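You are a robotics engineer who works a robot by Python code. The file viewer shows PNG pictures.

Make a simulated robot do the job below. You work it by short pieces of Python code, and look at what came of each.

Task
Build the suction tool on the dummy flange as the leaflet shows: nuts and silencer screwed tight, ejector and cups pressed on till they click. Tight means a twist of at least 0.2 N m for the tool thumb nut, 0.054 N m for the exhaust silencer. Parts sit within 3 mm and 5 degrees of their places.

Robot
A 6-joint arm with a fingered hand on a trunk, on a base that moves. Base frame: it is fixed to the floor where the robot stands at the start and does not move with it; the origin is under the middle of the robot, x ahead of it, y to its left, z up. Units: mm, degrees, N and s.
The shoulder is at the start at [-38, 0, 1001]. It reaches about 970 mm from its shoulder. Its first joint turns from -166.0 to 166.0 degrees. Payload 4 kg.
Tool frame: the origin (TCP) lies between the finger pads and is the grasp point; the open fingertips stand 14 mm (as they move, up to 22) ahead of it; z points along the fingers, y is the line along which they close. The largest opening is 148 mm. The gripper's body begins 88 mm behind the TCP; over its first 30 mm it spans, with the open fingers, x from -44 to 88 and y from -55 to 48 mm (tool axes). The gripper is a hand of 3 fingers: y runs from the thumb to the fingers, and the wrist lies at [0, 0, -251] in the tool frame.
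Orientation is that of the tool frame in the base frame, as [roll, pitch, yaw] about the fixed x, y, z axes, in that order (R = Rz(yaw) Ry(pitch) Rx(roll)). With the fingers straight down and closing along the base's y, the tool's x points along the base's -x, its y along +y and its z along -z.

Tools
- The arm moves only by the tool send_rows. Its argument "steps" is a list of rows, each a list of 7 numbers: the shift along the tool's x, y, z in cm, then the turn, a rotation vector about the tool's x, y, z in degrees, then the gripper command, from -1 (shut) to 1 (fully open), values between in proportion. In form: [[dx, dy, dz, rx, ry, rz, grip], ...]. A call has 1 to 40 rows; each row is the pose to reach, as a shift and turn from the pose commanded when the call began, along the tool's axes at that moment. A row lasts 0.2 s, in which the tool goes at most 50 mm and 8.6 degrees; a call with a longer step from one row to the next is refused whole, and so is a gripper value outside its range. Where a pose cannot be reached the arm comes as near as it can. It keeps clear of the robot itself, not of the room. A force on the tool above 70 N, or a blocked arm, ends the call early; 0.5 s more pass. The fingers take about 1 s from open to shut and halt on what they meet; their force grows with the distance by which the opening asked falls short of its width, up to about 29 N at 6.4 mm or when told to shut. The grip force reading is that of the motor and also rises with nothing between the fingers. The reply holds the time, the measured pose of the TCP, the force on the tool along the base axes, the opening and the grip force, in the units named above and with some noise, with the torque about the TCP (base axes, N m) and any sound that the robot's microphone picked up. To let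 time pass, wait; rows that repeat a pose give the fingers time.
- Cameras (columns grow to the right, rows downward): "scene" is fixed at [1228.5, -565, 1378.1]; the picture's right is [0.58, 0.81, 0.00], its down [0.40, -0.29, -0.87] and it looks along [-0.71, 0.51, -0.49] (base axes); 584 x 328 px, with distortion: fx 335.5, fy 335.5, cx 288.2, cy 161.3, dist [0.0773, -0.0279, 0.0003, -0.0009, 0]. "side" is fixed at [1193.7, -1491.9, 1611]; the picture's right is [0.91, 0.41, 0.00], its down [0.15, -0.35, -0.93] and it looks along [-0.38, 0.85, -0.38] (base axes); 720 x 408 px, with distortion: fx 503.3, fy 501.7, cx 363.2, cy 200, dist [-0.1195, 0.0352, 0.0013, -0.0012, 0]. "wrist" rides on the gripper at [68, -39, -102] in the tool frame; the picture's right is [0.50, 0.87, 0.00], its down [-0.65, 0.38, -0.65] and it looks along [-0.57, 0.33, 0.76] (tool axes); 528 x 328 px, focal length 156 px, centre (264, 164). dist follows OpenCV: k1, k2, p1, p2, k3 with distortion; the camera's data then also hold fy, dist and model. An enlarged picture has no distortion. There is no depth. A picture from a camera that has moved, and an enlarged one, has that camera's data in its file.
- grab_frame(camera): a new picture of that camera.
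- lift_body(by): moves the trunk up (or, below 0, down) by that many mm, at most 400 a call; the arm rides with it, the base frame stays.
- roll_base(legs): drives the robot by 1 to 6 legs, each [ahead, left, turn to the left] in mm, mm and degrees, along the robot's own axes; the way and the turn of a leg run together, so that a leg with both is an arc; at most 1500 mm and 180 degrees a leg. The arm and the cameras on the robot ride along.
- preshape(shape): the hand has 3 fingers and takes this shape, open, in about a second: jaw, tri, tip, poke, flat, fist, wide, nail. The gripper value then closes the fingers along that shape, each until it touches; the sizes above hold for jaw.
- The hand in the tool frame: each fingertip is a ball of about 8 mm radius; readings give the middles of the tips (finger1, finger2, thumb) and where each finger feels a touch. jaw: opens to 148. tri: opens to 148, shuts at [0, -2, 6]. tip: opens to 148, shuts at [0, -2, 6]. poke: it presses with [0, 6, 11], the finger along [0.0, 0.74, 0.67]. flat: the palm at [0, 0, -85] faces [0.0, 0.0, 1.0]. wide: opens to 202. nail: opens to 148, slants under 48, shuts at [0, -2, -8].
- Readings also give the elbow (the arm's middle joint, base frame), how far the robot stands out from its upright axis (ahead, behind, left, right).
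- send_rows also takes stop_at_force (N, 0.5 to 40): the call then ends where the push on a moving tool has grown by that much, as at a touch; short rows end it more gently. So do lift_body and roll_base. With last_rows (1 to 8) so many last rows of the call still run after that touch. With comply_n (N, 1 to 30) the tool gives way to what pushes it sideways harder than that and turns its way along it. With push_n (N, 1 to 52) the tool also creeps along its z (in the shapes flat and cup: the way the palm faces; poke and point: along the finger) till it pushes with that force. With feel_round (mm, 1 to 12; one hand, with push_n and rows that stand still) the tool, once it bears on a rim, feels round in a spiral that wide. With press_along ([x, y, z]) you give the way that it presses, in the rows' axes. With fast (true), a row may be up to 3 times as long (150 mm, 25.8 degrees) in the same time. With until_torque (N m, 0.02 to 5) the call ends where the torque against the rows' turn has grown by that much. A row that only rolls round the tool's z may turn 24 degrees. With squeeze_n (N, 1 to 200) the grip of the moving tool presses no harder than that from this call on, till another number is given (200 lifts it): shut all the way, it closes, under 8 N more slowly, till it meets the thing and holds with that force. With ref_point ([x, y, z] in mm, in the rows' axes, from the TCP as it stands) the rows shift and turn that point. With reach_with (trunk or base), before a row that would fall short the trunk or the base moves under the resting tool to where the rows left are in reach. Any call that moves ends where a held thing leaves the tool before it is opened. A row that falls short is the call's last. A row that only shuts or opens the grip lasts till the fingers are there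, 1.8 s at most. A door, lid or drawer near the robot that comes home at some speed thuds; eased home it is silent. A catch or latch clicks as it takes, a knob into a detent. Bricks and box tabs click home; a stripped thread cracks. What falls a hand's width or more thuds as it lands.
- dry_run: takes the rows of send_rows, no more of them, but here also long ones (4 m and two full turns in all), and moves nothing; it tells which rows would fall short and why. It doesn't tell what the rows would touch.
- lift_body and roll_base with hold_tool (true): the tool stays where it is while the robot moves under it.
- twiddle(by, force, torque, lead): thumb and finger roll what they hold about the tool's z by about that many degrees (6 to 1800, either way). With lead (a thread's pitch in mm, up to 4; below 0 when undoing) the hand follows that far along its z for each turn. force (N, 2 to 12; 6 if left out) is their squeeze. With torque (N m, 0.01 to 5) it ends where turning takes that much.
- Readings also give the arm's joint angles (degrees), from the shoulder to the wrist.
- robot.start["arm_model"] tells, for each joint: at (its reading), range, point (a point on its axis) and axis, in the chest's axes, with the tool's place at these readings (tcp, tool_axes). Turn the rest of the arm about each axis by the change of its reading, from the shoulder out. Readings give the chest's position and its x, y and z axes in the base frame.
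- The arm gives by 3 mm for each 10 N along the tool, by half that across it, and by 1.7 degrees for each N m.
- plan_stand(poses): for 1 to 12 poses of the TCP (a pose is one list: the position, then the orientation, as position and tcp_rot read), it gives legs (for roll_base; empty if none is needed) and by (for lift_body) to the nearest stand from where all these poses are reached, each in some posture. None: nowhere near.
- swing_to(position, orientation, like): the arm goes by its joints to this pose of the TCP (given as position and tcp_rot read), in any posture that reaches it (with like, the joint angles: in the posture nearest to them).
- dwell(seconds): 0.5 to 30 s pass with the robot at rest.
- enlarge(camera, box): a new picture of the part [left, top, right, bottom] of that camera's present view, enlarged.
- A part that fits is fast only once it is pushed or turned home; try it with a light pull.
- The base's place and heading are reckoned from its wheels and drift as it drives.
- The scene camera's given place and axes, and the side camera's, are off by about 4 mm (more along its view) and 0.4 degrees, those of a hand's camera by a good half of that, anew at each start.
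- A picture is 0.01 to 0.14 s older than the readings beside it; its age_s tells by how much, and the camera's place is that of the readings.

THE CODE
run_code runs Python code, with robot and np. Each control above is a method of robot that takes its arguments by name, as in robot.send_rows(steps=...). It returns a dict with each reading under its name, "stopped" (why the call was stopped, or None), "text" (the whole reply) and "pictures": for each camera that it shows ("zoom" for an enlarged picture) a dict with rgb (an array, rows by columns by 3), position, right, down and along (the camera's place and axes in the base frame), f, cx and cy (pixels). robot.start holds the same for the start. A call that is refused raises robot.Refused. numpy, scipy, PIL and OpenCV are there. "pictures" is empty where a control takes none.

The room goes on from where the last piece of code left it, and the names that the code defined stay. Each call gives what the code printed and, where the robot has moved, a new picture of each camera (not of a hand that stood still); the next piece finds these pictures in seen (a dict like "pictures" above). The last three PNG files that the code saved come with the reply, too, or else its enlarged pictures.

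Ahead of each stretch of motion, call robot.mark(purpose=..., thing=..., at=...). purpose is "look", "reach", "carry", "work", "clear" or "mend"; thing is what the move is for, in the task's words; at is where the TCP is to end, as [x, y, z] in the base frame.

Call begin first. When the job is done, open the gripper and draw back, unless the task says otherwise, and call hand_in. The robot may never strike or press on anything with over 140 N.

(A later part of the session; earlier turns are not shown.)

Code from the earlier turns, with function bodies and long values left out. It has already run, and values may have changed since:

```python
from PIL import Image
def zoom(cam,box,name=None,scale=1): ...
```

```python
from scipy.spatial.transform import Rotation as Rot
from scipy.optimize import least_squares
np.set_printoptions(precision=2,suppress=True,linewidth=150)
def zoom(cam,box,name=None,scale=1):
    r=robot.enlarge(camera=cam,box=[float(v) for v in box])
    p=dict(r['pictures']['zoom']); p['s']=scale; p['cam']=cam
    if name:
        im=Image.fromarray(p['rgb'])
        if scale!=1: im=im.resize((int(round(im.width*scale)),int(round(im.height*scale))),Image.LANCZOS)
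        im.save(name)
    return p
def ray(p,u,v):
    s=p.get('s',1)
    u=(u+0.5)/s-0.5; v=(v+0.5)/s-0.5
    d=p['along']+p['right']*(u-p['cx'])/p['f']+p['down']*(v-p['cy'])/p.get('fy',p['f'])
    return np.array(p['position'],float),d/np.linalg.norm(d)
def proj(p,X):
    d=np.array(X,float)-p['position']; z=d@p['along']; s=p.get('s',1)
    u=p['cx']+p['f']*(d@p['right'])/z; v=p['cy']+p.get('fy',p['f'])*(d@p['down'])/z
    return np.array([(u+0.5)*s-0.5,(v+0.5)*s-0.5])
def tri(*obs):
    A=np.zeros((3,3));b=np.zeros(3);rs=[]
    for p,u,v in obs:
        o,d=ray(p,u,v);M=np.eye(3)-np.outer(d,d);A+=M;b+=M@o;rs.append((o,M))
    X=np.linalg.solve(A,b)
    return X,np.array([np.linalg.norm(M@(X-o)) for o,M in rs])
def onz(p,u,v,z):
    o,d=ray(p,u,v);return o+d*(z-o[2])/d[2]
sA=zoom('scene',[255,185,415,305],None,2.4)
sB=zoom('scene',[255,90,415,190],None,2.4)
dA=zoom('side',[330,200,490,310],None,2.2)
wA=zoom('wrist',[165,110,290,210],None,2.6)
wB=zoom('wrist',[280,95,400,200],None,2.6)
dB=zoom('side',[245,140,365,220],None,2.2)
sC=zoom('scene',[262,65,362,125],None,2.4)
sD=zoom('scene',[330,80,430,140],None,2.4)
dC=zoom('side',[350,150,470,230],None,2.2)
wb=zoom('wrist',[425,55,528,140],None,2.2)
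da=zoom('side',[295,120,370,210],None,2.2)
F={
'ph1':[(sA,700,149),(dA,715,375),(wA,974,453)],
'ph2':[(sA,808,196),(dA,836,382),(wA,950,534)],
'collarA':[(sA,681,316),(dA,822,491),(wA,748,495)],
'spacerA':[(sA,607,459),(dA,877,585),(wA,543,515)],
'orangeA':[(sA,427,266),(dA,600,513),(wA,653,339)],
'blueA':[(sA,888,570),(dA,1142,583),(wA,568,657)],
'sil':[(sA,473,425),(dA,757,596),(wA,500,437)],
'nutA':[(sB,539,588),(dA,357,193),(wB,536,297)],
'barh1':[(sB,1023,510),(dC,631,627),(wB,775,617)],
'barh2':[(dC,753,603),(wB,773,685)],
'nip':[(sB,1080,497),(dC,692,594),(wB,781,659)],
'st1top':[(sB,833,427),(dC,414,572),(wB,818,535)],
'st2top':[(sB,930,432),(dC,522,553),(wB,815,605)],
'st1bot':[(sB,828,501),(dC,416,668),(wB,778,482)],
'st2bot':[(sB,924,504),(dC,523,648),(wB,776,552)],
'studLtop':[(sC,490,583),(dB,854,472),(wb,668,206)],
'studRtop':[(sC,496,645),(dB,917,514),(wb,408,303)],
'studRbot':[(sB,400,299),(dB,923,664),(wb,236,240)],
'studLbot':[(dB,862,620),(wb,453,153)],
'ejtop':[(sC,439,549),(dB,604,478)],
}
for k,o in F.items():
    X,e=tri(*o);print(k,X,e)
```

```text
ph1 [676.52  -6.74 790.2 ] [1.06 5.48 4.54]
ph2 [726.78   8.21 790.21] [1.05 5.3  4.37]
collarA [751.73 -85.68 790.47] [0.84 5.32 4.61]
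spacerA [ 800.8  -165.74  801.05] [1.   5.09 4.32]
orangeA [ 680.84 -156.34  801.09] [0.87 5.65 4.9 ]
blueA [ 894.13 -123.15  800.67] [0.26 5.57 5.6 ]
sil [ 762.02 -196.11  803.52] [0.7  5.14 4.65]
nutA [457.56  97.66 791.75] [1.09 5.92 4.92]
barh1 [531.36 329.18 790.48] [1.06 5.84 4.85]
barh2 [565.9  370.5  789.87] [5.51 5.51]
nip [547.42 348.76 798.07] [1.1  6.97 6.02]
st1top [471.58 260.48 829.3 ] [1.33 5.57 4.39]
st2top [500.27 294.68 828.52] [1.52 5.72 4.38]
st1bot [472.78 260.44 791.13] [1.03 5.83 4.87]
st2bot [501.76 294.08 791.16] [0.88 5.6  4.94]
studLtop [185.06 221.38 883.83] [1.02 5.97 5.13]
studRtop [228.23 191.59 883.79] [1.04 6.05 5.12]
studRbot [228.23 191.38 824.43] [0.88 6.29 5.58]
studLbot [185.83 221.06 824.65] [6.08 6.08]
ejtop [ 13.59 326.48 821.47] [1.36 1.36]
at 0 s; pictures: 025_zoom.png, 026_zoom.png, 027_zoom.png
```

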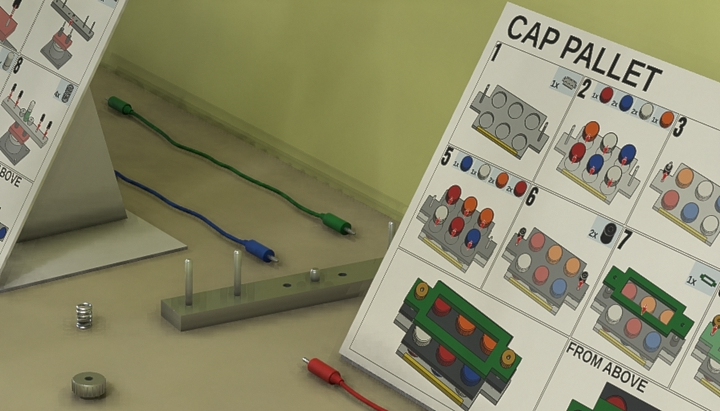

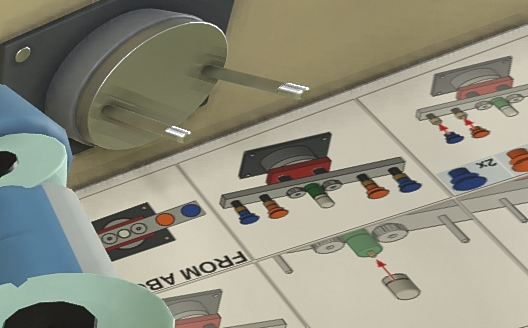

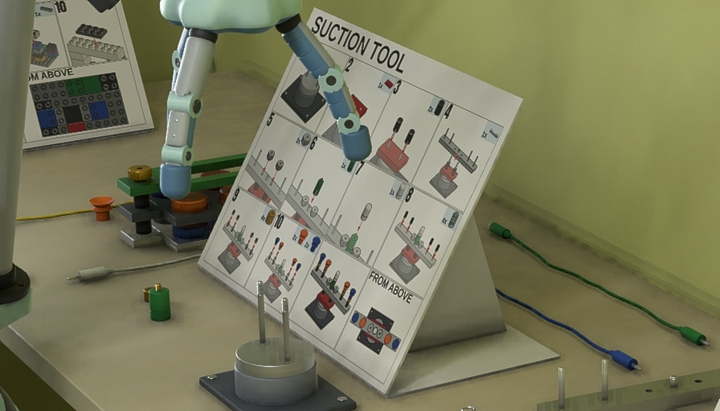

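```python
import time
def Rm(rpy): return Rot.from_euler('xyz',rpy,degrees=True).as_matrix()
def camR(p): return np.c_[p['right'],p['down'],p['along']]
CAL={'scene':np.zeros(6),'side':np.zeros(6),'wrist':np.zeros(6)}
def corr(p,cal=None):
    c=(cal or CAL)[p['cam']]
    R=camR(p); U,_,Vt=np.linalg.svd(R); R=U@Vt
    q=dict(p); q['position']=np.array(p['position'],float)+R@c[:3]
    R2=R@Rot.from_rotvec(np.radians(c[3:])).as_matrix()
    q['right'],q['down'],q['along']=R2.T
    return q
keys=list(F)
X0=np.array([tri(*F[k])[0] for k in keys])
def res(x):
    cal={'scene':x[:6],'side':x[6:12],'wrist':x[12:18]}
    P=dict(zip(keys,x[18:].reshape(-1,3)))
    r=[x[:6]/[3,3,5,.25,.25,.25],x[6:12]/[3,3,5,.25,.25,.25],x[12:18]/[1.6,1.6,2.5,.14,.14,.14]]
    for k in keys:
        for p,u,v in F[k]:
            r.append((proj(corr(p,cal),P[k])-[u,v])/1.5)
    zs=np.array([P[k][2] for k in['barh1','barh2','st1bot','st2bot']])
    r.append((zs-zs.mean())/.5)
    r.append([(P['ph1'][2]-P['ph2'][2])/.3,(P['orangeA'][2]-P['blueA'][2])/.5,(P['studLtop'][2]-P['studRtop'][2])/.3])
    r.append((P['studRtop']-P['studRbot'])[:2]/.5)
    return np.concatenate(r)
s=least_squares(res,np.r_[np.zeros(18),X0.ravel()])
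print(s.cost,s.x[:18].reshape(3,6))
CAL={'scene':s.x[:6],'side':s.x[6:12],'wrist':s.x[12:18]}
P=dict(zip(keys,s.x[18:].reshape(-1,3)))
for k in keys: print(k,P[k])
def T(*obs): return tri(*[(corr(p),u,v) for p,u,v in obs])
print('plate corners')
for o in [[(sA,634,165),(dA,671,399),(wA,929,414)],[(sA,696,108),(dA,679,348),(wA,1036,432)],[(sA,874,184),(dA,880,360),(wA,992,568)],[(sA,816,246),(dA,877,410),(wA,892,550)],[(sA,815,264),(dA,876,434)],[(sA,634,183),(dA,670,422),(wA,930,399)]]:
    print(T(*o))
print('flange base',T((sB,498,411),(dB,1094,783)),T((sB,303,411),(dB,855,841)))
print('leaflet', T((sB,568,403),(dB,1171,756)),T((sC,674,518),(dB,703,430)),T((sC,1360,146),(dB,1505,20)))
print('cap leaflet',T((sB,1014,657),(dA,756,153),(wB,525,636)),T((sA,1254,570),(dA,1360,512),(wA,741,763)))
```

```text
11.319443209914226 [[-0.76  0.87  5.34  0.1  -0.09  0.  ]
 [-0.76 -1.01 -3.56 -0.13 -0.22  0.18]
 [-0.03  0.49  0.78 -0.16  0.02  0.02]]
ph1 [673.37  -8.96 790.61]
ph2 [723.46   5.91 790.61]
collarA [748.45 -87.34 790.64]
spacerA [ 797.5  -166.95  800.98]
orangeA [ 677.8  -157.62  801.  ]
blueA [ 890.64 -124.35  800.92]
sil [ 758.86 -197.15  803.41]
nutA [455.03  94.65 792.37]
barh1 [528.77 323.54 792.21]
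barh2 [562.7  362.53 792.37]
nip [544.92 343.02 799.88]
st1top [469.21 255.69 830.49]
st2top [497.81 289.56 829.8 ]
st1bot [470.32 255.78 792.37]
st2bot [499.21 289.11 792.4 ]
studLtop [182.96 218.16 883.97]
studRtop [226.09 188.36 883.97]
studRbot [225.93 188.34 824.54]
studLbot [183.53 217.28 824.56]
ejtop [ -4.33 335.36 813.89]
plate corners
(array([663.84, -37.44, 789.95]), array([1.32, 0.78, 0.7 ]))
(array([649.65,   9.87, 789.87]), array([0.2 , 0.12, 0.21]))
(array([733.8 ,  34.75, 790.13]), array([0.45, 0.38, 0.77]))
(array([747.71, -12.99, 790.37]), array([1.19, 0.97, 0.35]))
(array([747.92, -13.18, 779.97]), array([0.1, 0.1]))
(array([663.73, -37.18, 779.33]), array([0.57, 0.43, 0.52]))
flange base (array([286.84, 205.85, 780.02]), array([0.04, 0.04])) (array([231.91, 123.15, 781.08]), array([0.62, 0.62]))
leaflet (array([301.88, 239.55, 780.61]), array([0.35, 0.35])) (array([-45.51, 478.23, 782.51]), array([0.87, 0.87])) (array([ 382.62,  369.32, 1040.81]), array([0.39, 0.39]))
cap leaflet (array([606.02, 234.08, 782.41]), array([0.28, 0.2 , 0.41])) (array([952.26,  -7.02, 783.69]), array([1.42, 1.46, 0.36]))
at 0 s; pictures: none, as the robot has not moved
```

```python
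ZT=780.
th=np.radians(-34.6); U=np.array([np.cos(th),np.sin(th),0]); V=np.array([-np.sin(th),np.cos(th),0])
def uv(X): X=np.array(X,float); return np.array([X@U,X@V,X[2]])
def xy(u,v,z): return U*u+V*v+np.array([0,0,z])
def Z(p,u,v,z): return onz(corr(p),u,v,z)
L=dict(P)
L['spring1']=T((sA,300,110),(dA,348,443),(wA,819,122))[0]
L['spring2']=T((sA,597,386),(dA,815,548),(wA,620,482))[0]
L['spring3']=T((sA,1137,681),(dA,1353,587),(wA,593,751))[0]
L['spring4']=T((sB,651,461),(dC,185,671),(wB,852,317))[0]
L['nutB']=Z(wB,665,813,792)
L['ej']=T((sC,439,645),(dB,610,560))[0]
L['collarB']=Z(sC,474,562,790)
L['collarB2']=Z(dB,582,491,790)
L['collarC']=Z(sC,352,274,790)
L['collarD']=Z(sD,531,363,790)
L['spacerB']=Z(sD,411,219,802)
L['orangeB']=Z(dB,466,271,801)
L['orangeB2']=Z(sC,585,315,801)
L['edge1']=Z(sA,155,0,780);L['edge2']=Z(sA,40,783,780);L['edge3']=Z(sC,95,430,780)
L['wall1']=Z(sD,545,20,780);L['wall2']=Z(sD,1060,690,780)
L['leafR']=np.array([301.88,239.55,780.6]);L['leafL']=np.array([-45.5,478.2,782]);L['leafTopR']=np.array([382.6,369.3,1040.8])
L['leafback']=Z(sB,938,403,781)
L['capL']=np.array([606,234,782.]);L['capR']=np.array([952.3,-7,783.7])
L['pallet_front']=Z(dB,545,390,780);L['pallet_f2']=Z(dB,514,367,780);L['pallet_nut']=T((sC,628,235),(dB,559,191))[0]
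L['bar_far1']=Z(wB,738,812,792);L['bar_far2']=Z(wB,810,795,792);L['bar_n1']=Z(wB,737,461,792);L['bar_n2']=Z(wB,824,441,792)
L['st3bot']=Z(wB,773,743,792);L['st4bot']=Z(wB,771,790,792)
for k,X in L.items(): print(k.ljust(12),X,uv(X))
print(robot.start['arm_model'])
```

```text
ph1          [673.37  -8.96 790.61] [559.36 374.99 790.61]
ph2          [723.46   5.91 790.61] [592.15 415.68 790.61]
collarA      [748.45 -87.34 790.64] [665.68 353.11 790.64]
spacerA      [ 797.5  -166.95  800.98] [751.25 315.43 800.98]
orangeA      [ 677.8  -157.62  801.  ] [647.42 255.14 801.  ]
blueA        [ 890.64 -124.35  800.92] [803.73 403.39 800.92]
sil          [ 758.86 -197.15  803.41] [736.59 268.64 803.41]
nutA         [455.03  94.65 792.37] [320.8  336.3  792.37]
barh1        [528.77 323.54 792.21] [251.53 566.57 792.21]
barh2        [562.7  362.53 792.37] [257.32 617.93 792.37]
nip          [544.92 343.02 799.88] [253.76 591.78 799.88]
st1top       [469.21 255.69 830.49] [241.03 476.9  830.49]
st2top       [497.81 289.56 829.8 ] [245.34 521.03 829.8 ]
st1bot       [470.32 255.78 792.37] [241.9  477.61 792.37]
st2bot       [499.21 289.11 792.4 ] [246.74 521.45 792.4 ]
studLtop     [182.96 218.16 883.97] [ 26.72 283.47 883.97]
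studRtop     [226.09 188.36 883.97] [ 79.14 283.43 883.97]
studRbot     [225.93 188.34 824.54] [ 79.03 283.32 824.54]
studLbot     [183.53 217.28 824.56] [ 27.69 283.07 824.56]
ejtop        [ -4.33 335.36 813.89] [-193.99  273.59  813.89]
spring1      [ 557.69 -138.54  796.87] [537.73 202.64 796.87]
spring2      [ 764.08 -142.8   796.86] [710.03 316.34 796.86]
spring3      [965.29 -88.12 796.33] [844.6  475.59 796.33]
spring4      [397.55 210.12 796.37] [207.92 398.7  796.37]
nutB         [667.14 396.13 792.  ] [324.2 704.9 792. ]
ej           [ -3.94 335.32 777.58] [-193.65  273.78  777.58]
collarB      [-37.6  375.93 790.  ] [-244.42  288.09  790.  ]
collarB2     [-40.44 373.27 790.  ] [-245.25  284.29  790.  ]
collarC      [-361.95  548.02  790.  ] [-609.12  245.56  790.  ]
collarD      [166.62 664.02 790.  ] [-239.91  641.2   790.  ]
spacerB      [ 46.23 721.83 802.  ] [-371.84  620.41  802.  ]
orangeB      [-228.95  575.08  801.  ] [-515.01  343.36  801.  ]
orangeB2     [-226.06  573.83  801.  ] [-511.93  343.97  801.  ]
edge1        [ 422.22 -133.66  780.  ] [423.44 129.74 780.  ]
edge2        [ 785.09 -385.68  780.  ] [865.24 128.35 780.  ]
edge3        [-273.52  356.8   780.  ] [-427.75  138.38  780.  ]
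wall1        [-168.78 1034.08  780.  ] [-726.13  755.35  780.  ]
wall2        [457.04 600.43 780.  ] [ 35.26 753.76 780.  ]
leafR        [301.88 239.55 780.6 ] [112.46 368.6  780.6 ]
leafL        [-45.5 478.2 782. ] [-309.    367.79  782.  ]
leafTopR     [ 382.6  369.3 1040.8] [ 105.23  521.24 1040.8 ]
leafback     [411.94 393.31 781.  ] [115.75 557.67 781.  ]
capL         [606. 234. 782.] [365.95 536.73 782.  ]
capR         [952.3  -7.  783.7] [787.85 535.   783.7 ]
pallet_front [-139.66  499.35  780.  ] [-398.51  331.73  780.  ]
pallet_f2    [-169.37  520.32  780.  ] [-434.87  332.12  780.  ]
pallet_nut   [-148.    533.74  861.21] [-424.9   355.3   861.21]
bar_far1     [645.49 431.84 792.  ] [286.11 722.   792.  ]
bar_far2     [614.34 454.86 792.  ] [247.4  723.26 792.  ]
bar_n1       [471.7 230.8 792. ] [257.22 457.83 792.  ]
bar_n2       [445.03 255.22 792.  ] [221.4  462.79 792.  ]
st3bot       [594.17 400.13 792.  ] [261.87 666.76 792.  ]
st4bot       [622.33 432.04 792.  ] [266.94 709.01 792.  ]
{'at': [24.27, 1.31, 0.0, 78.57, 4.63, 89.77, -113.88], 'range': [[-164.0, 164.0], [-84.0, 118.0], [0.0, 0.0], [2.0, 147.0], [-164.0, 164.0], [-115.0, 115.0], [-172.0, 172.0]], 'point': [[30.0, 0.0, -167.5], [30.0, 0.0, 0.0], [32.3, -1.1, 112.3], [72.4, -19.1, 373.4], [165.6, -61.1, 430.3], [376.5, -156.2, 471.6], [390.2, -156.2, 403.0]], 'axis': [[0.0, 0.0, -1.0], [0.411, 0.9116, 0.0], [0.0, 0.0, 0.0], [0.411, 0.9116, 0.0], [0.8974, -0.4046, 0.1757], [0.3968, 0.9145, 0.0795], [0.1965, 0.0, -0.9805]], 'slides': [False, False, False, False, False, False, False], 'tcp': [425.7, -156.2, 225.8], 'tool_axes': [[-0.9805, -0.0001, -0.1965], [-0.0001, 1.0, 0.0], [0.1965, 0.0, -0.9805]]}
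at 0 s; pictures: none, as the robot has not moved
```

```python
a=zoom('side',[130,0,400,400],'a.png',2.4)
b=zoom('scene',[150,0,330,290],'b.png',2.4)
c=zoom('side',[270,85,350,180],'c.png',2.2)
```

```text
at 0 s; pictures: a.png, b.png, c.png
```

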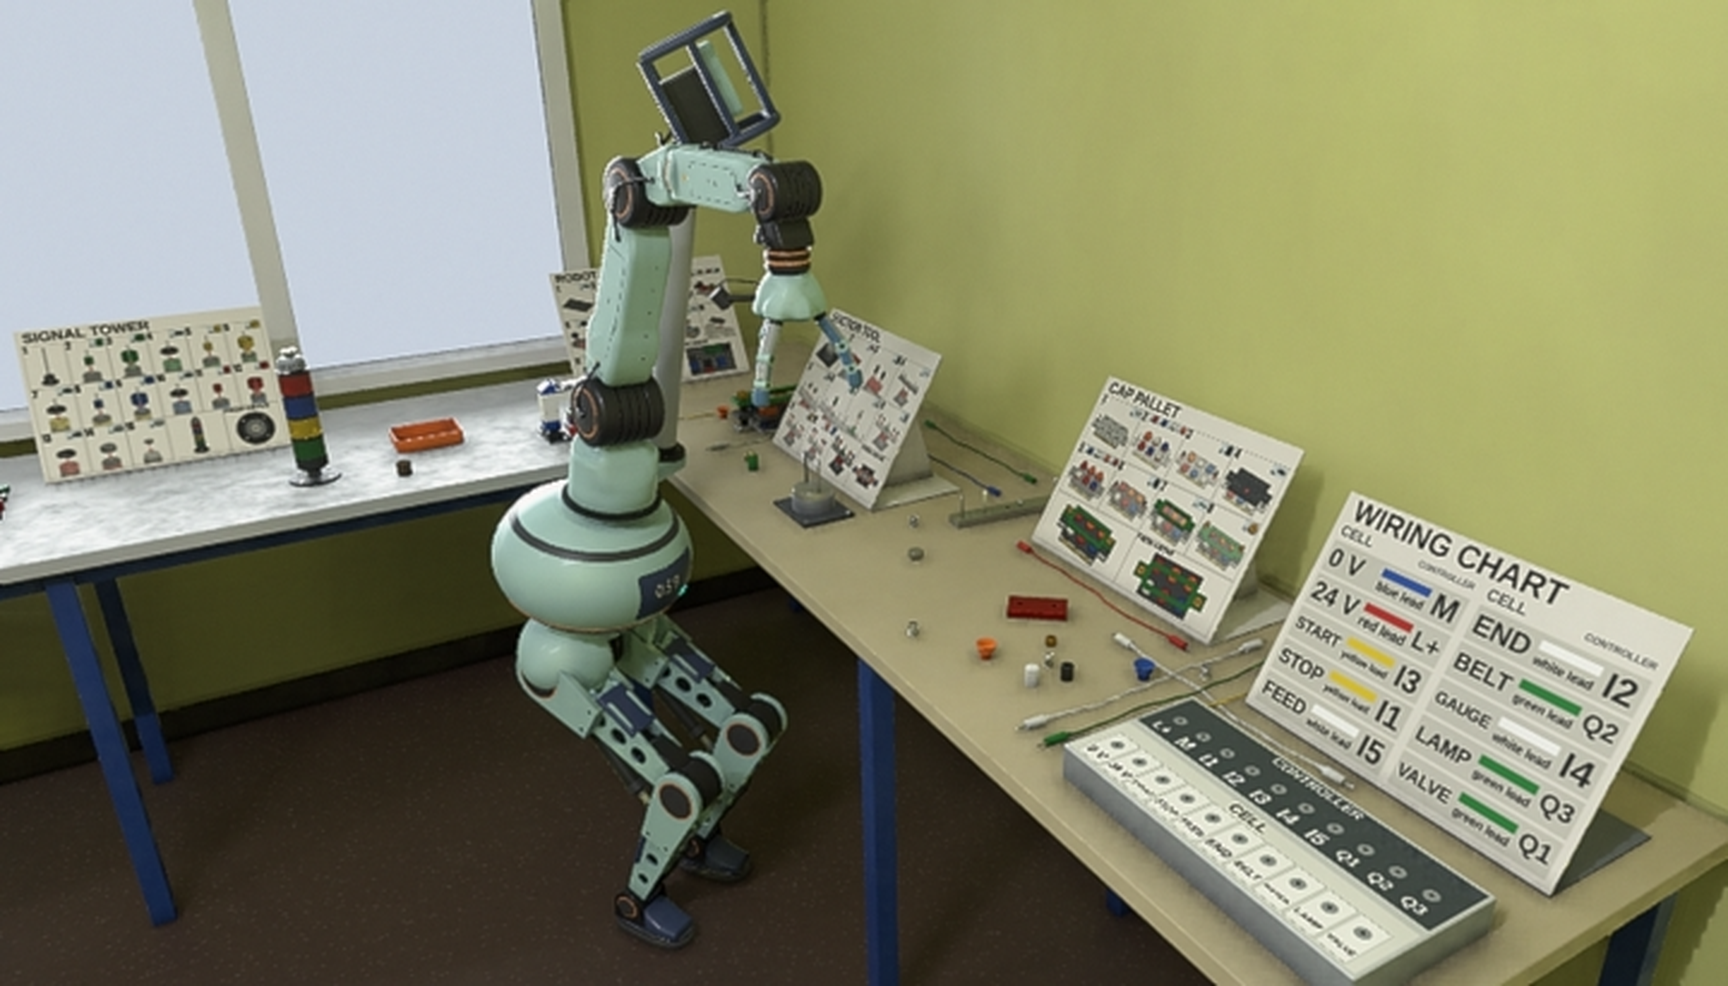

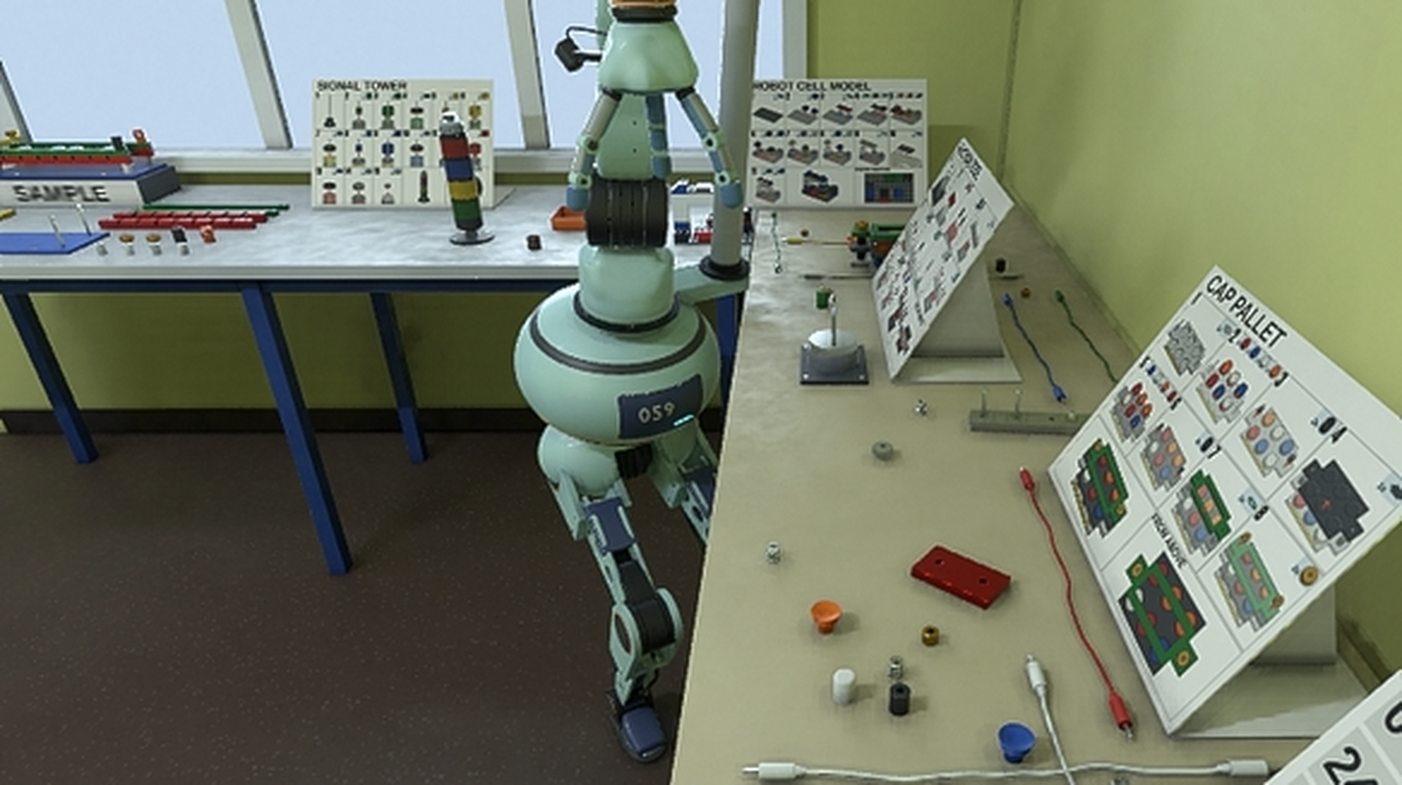

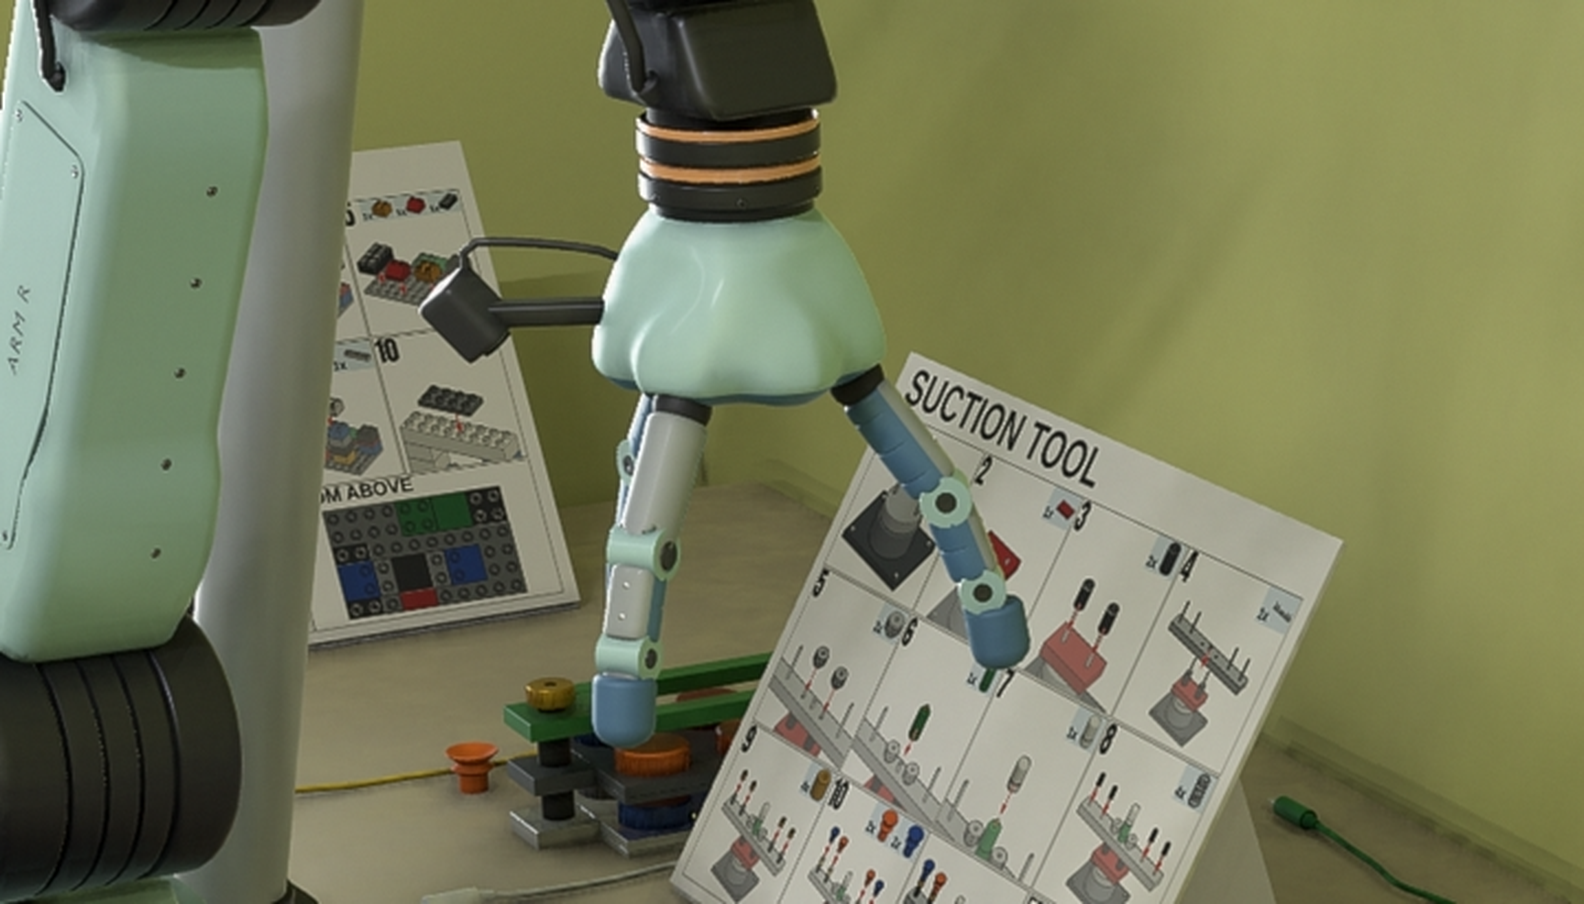

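```python
ST={'r':robot.start}
def pose(r=None):
    r=r or ST['r']; return np.array(r['position'],float),Rm(r['tcp_rot'])
def down(yaw): return Rm([180,0,yaw])
def rel(p0,R0,p,R,g):
    return list(R0.T@(np.array(p,float)-p0)/10)+list(np.degrees(Rot.from_matrix(R0.T@R).as_rotvec()))+[float(g)]
def dry(poses):
    p0,R0=pose()
    r=robot.dry_run(steps=[rel(p0,R0,p,R,1) for p,R in poses]); return r
for name,p,y in [('plate',(695.4,9,795),196.5),('flange',(204,203,900),145.4),('spacerB',(46,722,800),145.4),('bar',(545,343,795),140),('ej',(-4,335,805),145),('collarC',(-362,548,795),180)]:
    r=dry([(p,down(y))]); print(name,r['text'])
print(r.keys())
print('pole',T((zoom('scene',[255,90,415,190],None,2.4),86,72),(dB,200,478)))
```

```text
plate would fall short: row 1 (row 1: the arm is stretched; short by 13.0 mm and 0.0 degrees; the last pose is in reach with the trunk moved by 150.0 mm; with reach_with the robot looks for a place from which the rows are in reach)
fingertips at the last pose, as now bent (base frame): [[614.0, 27.0, 788.0], [750.0, 67.0, 788.0], [717.0, -71.0, 788.0]]
flange every row is in reach
fingertips at the last pose, as now bent (base frame): [[167.0, 276.0, 894.0], [284.0, 195.0, 894.0], [156.0, 134.0, 894.0]]
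spacerB would fall short: row 1 (row 1: the arm would meet the robot's body; short by 416.0 mm and 14.0 degrees; the last pose is in reach with the trunk moved by 50.0 mm; with reach_with the robot looks for a place from which the rows are in reach)
fingertips at the last pose, as now bent (base frame): [[9.0, 795.0, 794.0], [126.0, 714.0, 794.0], [-3.0, 653.0, 794.0]]
bar every row is in reach
fingertips at the last pose, as now bent (base frame): [[515.0, 419.0, 789.0], [624.0, 328.0, 788.0], [490.0, 279.0, 789.0]]
ej would fall short: row 1 (row 1: the arm would meet the robot's body; short by 50.0 mm and 2.0 degrees; no clear posture reaches the last pose from here; it does with the base -71.0 mm ahead and 71.0 to the left and the trunk moved by -150.0; it does with the tool turned by [-25.0, 17.0, 0.0] degrees about the base axes; with reach_with the robot looks for a place from which the rows are in reach)
fingertips at the last pose, as now bent (base frame): [[-41.0, 408.0, 799.0], [76.0, 327.0, 799.0], [-53.0, 267.0, 799.0]]
collarC would fall short: row 1 (row 1: the arm would meet the robot's body; short by 557.0 mm and 0.0 degrees; another posture of the arm reaches the last pose; with reach_with the robot looks for a place from which the rows are in reach)
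fingertips at the last pose, as now bent (base frame): [[-435.0, 588.0, 790.0], [-293.0, 588.0, 790.0], [-364.0, 465.0, 790.0]]
dict_keys(['stopped', 'text', 'would fall short', 'fingertips at the last pose, as now bent (base frame)', 'pictures'])
pole (array([-100.86,  197.05,  850.03]), array([2.96, 2.96]))
at 0 s; pictures: scene, wrist, side, 037_zoom.png
```

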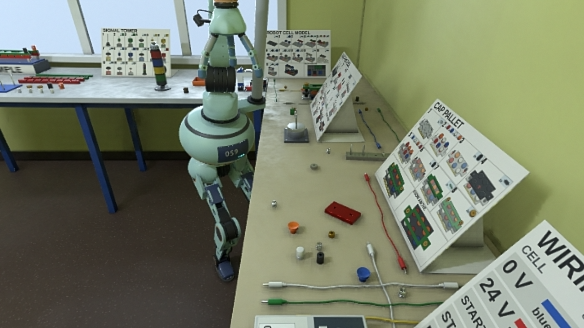

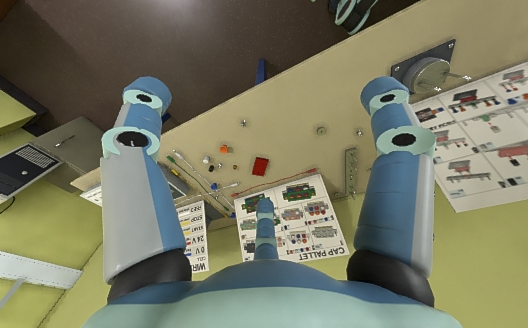

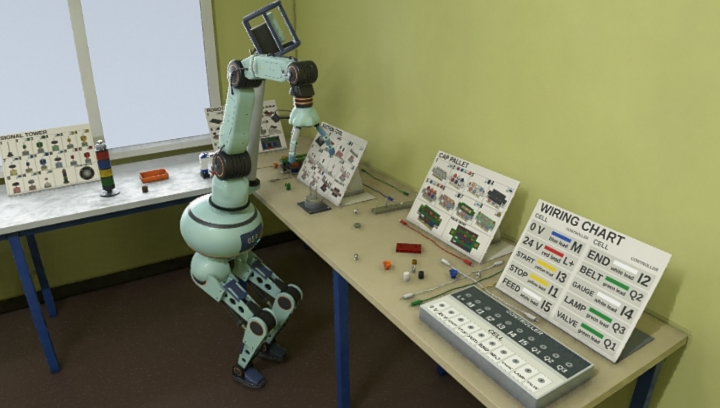

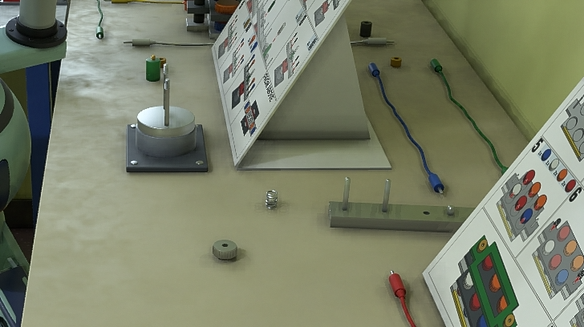

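```python
def ps(items):
    r=robot.plan_stand(poses=[list(map(float,p))+[180,0,((y+180)%360)-180] for p,y in items]); return r['text']
FL=[(xy(53,283,840),145.4),(xy(53,283,960),145.4)]
FL2=FL+[(xy(-63,283,900),145.4),(xy(169,283,900),145.4)]
g={'plate':((695.4,9,795),196.5),'spacerA':((797,-167,798),145),'spacerB':((46,722,798),145),'spacerBup':((46,722,1000),145),'bar':((545,343,795),140),'nutB':((667,396,795),145),'ej':((-4,335,805),145),'sil':((759,-197,800),145),'spring3':((965,-88,795),145),'blueA':((890,-124,798),145),'collarC':((-362,548,795),180),'collarD':((167,664,795),145),'orangeB':((-228,575,798),180),'collarB':((-39,374,795),145)}
for grp in [['plate'],['plate','spacerA'],['spacerB'],['plate','spacerB'],['spacerB','bar'],['spacerB','bar','ej'],['nutB'],['nutB','bar','ej'],['nutB','ej','sil'],['nutB','ej','sil','spring3'],['sil','spring3','blueA'],['collarB','collarC','collarD','orangeB']]:
    print(grp,ps(FL2+[g[k] for k in grp]))
```

```text
['plate'] legs: [[150.0, -75.0, 0.0], [0.0, 0.0, 15.0]]
by: 0.0
['plate', 'spacerA'] legs: [[225.0, -300.0, 0.0], [0.0, 0.0, 15.0]]
by: 100.0
['spacerB'] legs: [[-75.0, 75.0, 0.0]]
by: 0.0
['plate', 'spacerB'] legs: [[75.0, 75.0, 0.0], [0.0, 0.0, 60.0]]
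by: -100.0
['spacerB', 'bar'] legs: [[0.0, 75.0, 0.0], [0.0, 0.0, 30.0]]
by: 0.0
['spacerB', 'bar', 'ej'] legs: [[0.0, 75.0, 0.0], [0.0, 0.0, 30.0]]
by: 0.0
['nutB'] legs: [[150.0, 0.0, 0.0], [0.0, 0.0, 60.0]]
by: -100.0
['nutB', 'bar', 'ej'] legs: [[150.0, 0.0, 0.0], [0.0, 0.0, 60.0]]
by: -100.0
['nutB', 'ej', 'sil'] legs: [[150.0, 0.0, 0.0], [0.0, 0.0, 60.0]]
by: -100.0
['nutB', 'ej', 'sil', 'spring3'] legs: None
by: None
['sil', 'spring3', 'blueA'] legs: None
by: None
['collarB', 'collarC', 'collarD', 'orangeB'] legs: [[-75.0, 75.0, 0.0], [0.0, 0.0, 15.0]]
by: 100.0
at 0 s; pictures: scene, wrist, side
```

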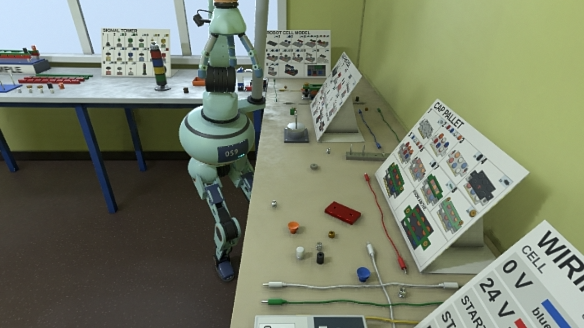

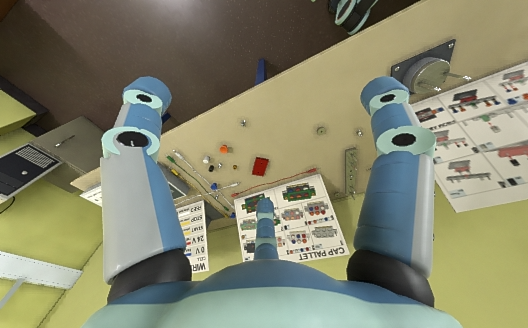

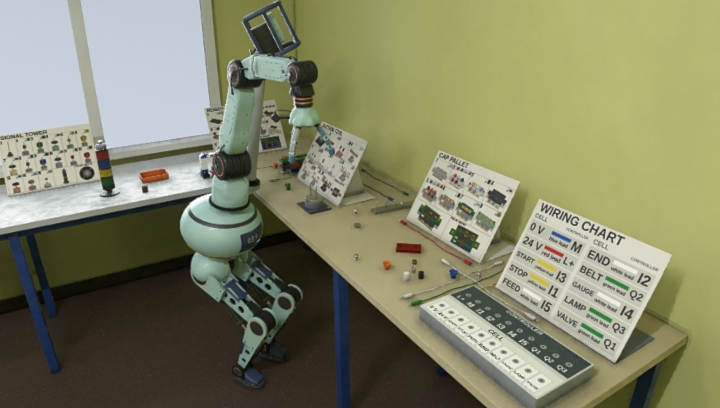

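```python
a=zoom('side',[170,150,370,400],'a.png',2.4)
b=zoom('scene',[160,70,280,290],'b.png',2.6)
c=zoom('wrist',[200,0,400,110],'c.png',2.4)
```

```text
at 0 s; pictures: a.png, b.png, c.png
```

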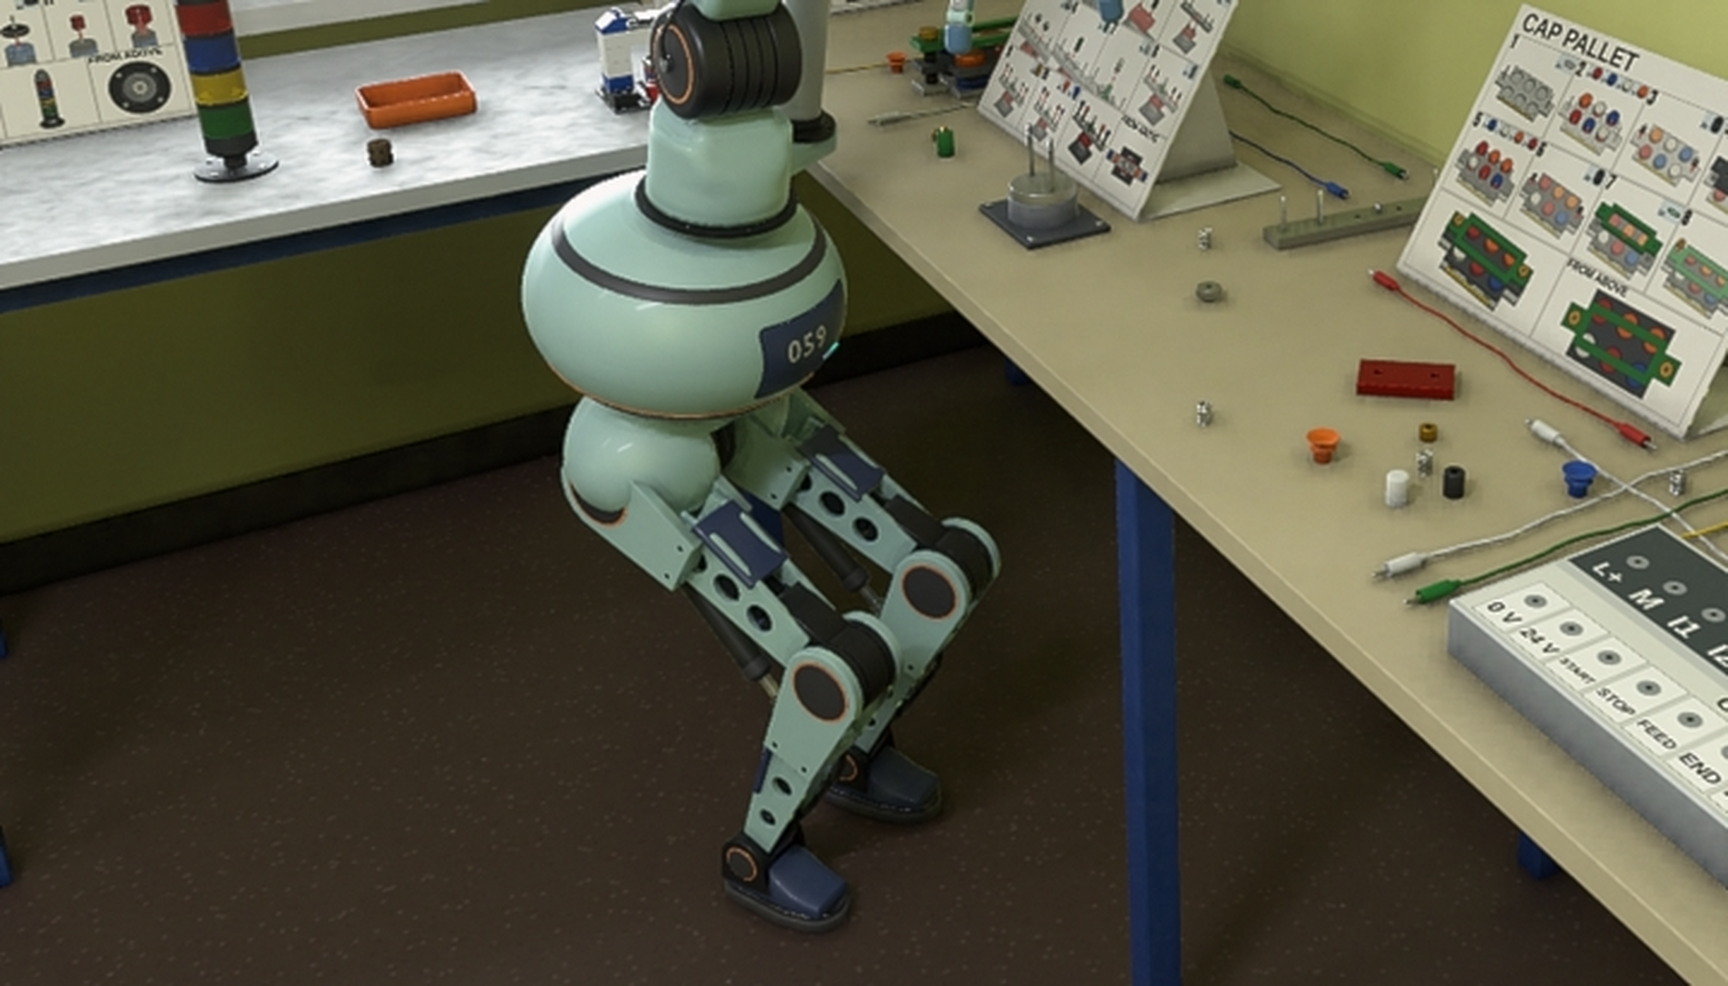

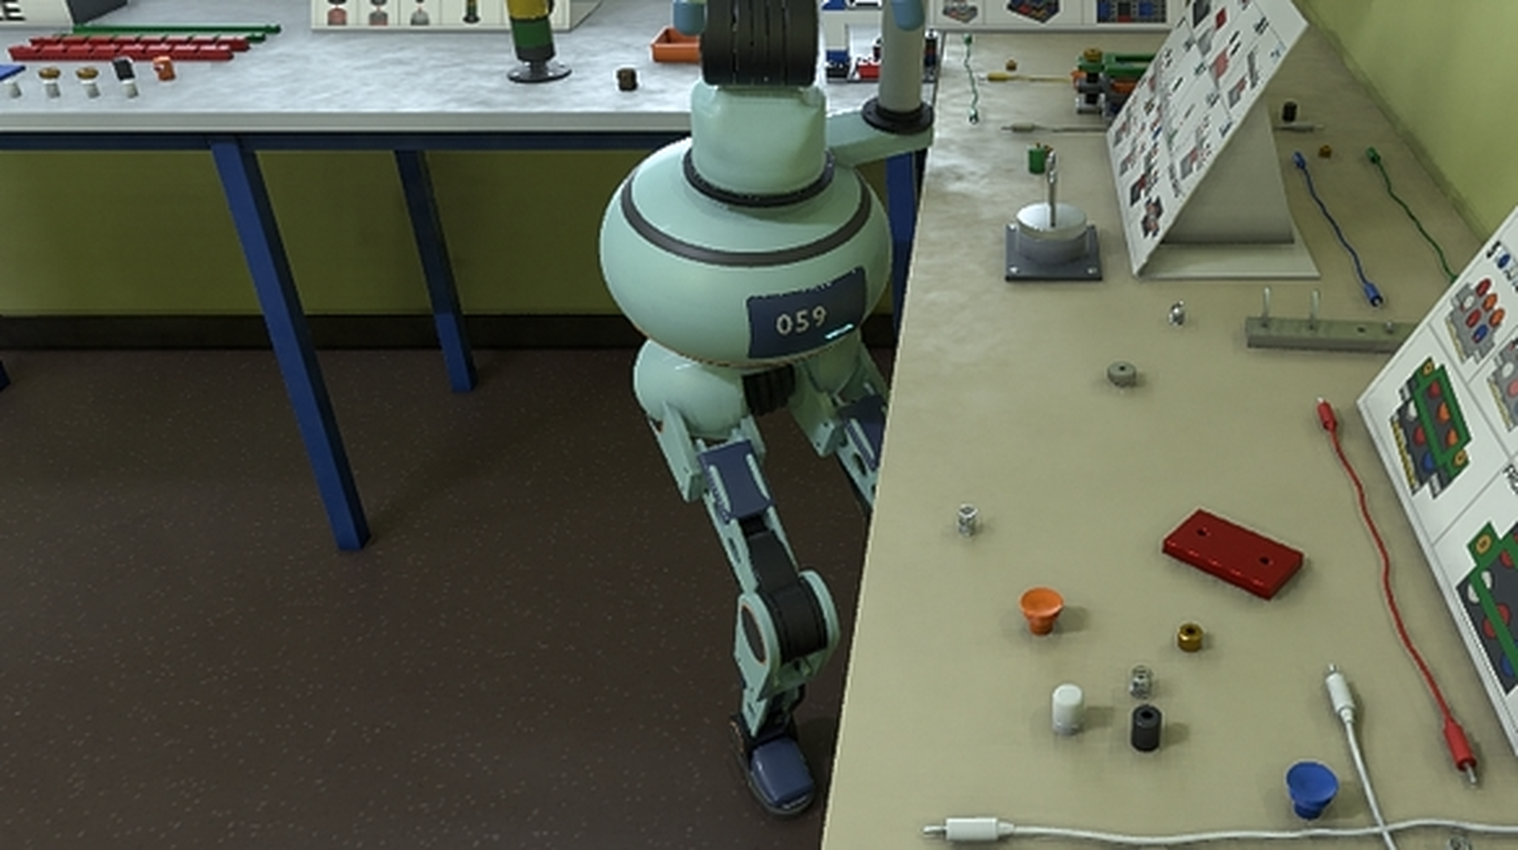

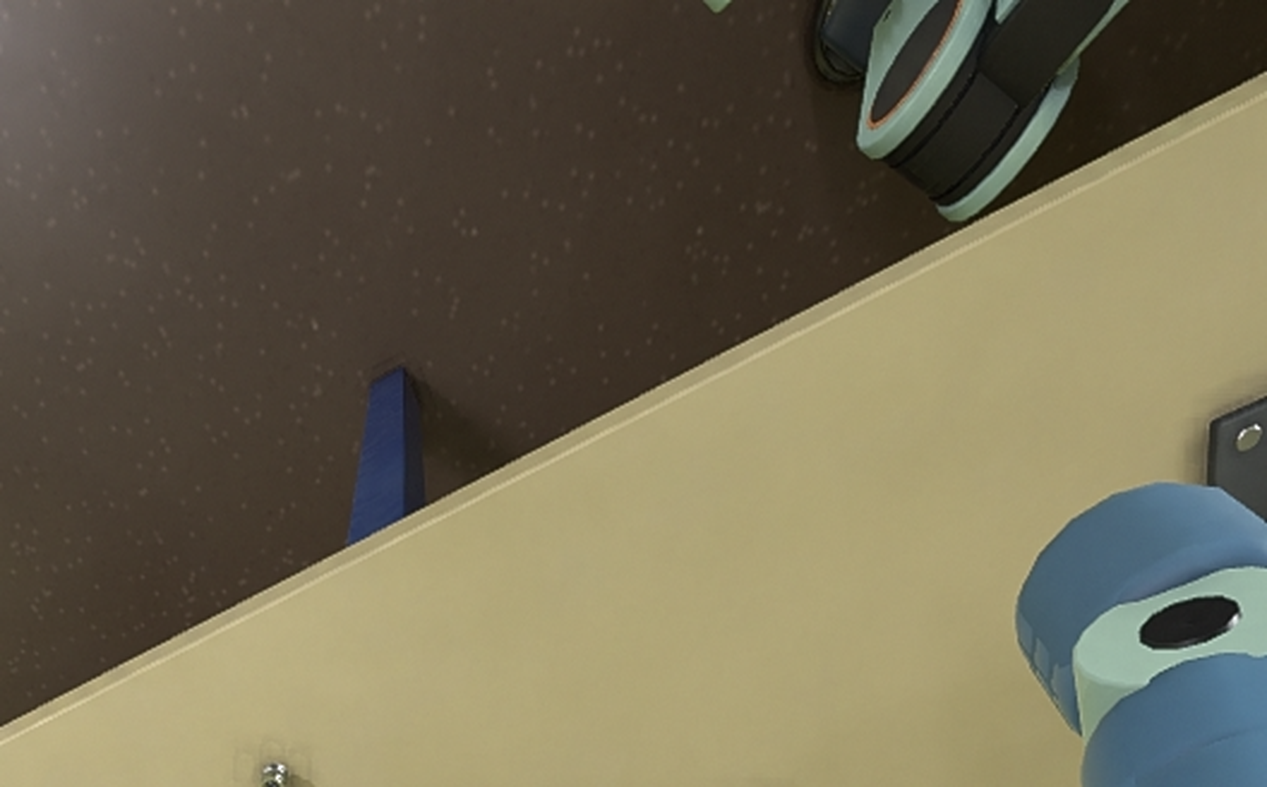

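```python
print('leg foot',uv(Z(c,372,382,0)),uv(Z(c,403,368,0)))
print('leg',uv(T((c,405,510),(a,1137,700))[0]),T((c,405,510),(a,1137,700))[1])
bc=T((a,684,295),(b,745,250));print('belly',bc,uv(bc[0]))
for p,w in((a,325),(b,291)):
    q=corr(p);print('r',w/2/p['s']/p['f']*((bc[0]-q['position'])@q['along']))
print('kneeR',T((a,820,688),(b,753,633)),'kneeL',Z(a,928,592,385))
print('toe',Z(a,835,920,10),Z(b,795,812,10))
print('hip',T((a,640,455),(b,688,388)))
print('other table edge',uv(Z(b,0,114,780)),uv(Z(b,680,114,780)),uv(Z(b,355,548,0)))
sh=zoom('side',[220,0,330,70]);
def probe(q,h,by=0): pass
import itertools
for name,p,y in [('a',xy(1100,300,795),145),('b',xy(950,450,795),145),('c',xy(845,476,795),145)]:
    print(name,ps([(p,y)]), ps(FL+[(p,y)]))
print(ps(FL+[g['blueA']]),ps(FL+[g['spring3'],g['sil']]),ps(FL+[g['spacerA'],g['nutB']]))
```

```text
leg foot [483.47 156.57   0.  ] [448.48 159.56   0.  ]
leg [457.29 181.16 441.91] [10.4 10.4]
belly (array([-130.25,   -5.64,  715.44]), array([0.43, 0.43])) [-104.01  -78.6   715.44]
r 177.40489138556873
r 174.1789560562964
kneeR (array([ 114.79, -149.87,  368.18]), array([1.13, 1.13])) kneeL [136.26  26.73 385.  ]
toe [  71.59 -112.85   10.  ] [  72.95 -109.67   10.  ]
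hip (array([-136.29,  -96.98,  557.35]), array([5.14, 5.14]))
other table edge [ -426.72 -1149.25   780.  ] [-409.83 -212.55  780.  ] [-463.23 -873.87    0.  ]
a legs: [[600.0, -450.0, 0.0]]
by: 0.0 legs: [[450.0, -450.0, 0.0], [0.0, 0.0, -30.0]]
by: 100.0
b legs: [[600.0, -450.0, 0.0]]
by: 0.0 legs: [[450.0, -450.0, 0.0], [0.0, 0.0, -30.0]]
by: 100.0
c legs: [[600.0, -450.0, 0.0]]
by: 0.0 legs: [[450.0, -450.0, 0.0], [0.0, 0.0, -30.0]]
by: 100.0
legs: [[300.0, -375.0, 0.0], [0.0, 0.0, -30.0]]
by: 100.0 legs: [[450.0, -450.0, 0.0], [0.0, 0.0, -30.0]]
by: 100.0 legs: [[150.0, 0.0, 0.0], [0.0, 0.0, 90.0]]
by: -100.0
at 0 s; pictures: scene, wrist, side, 055_zoom.png
```

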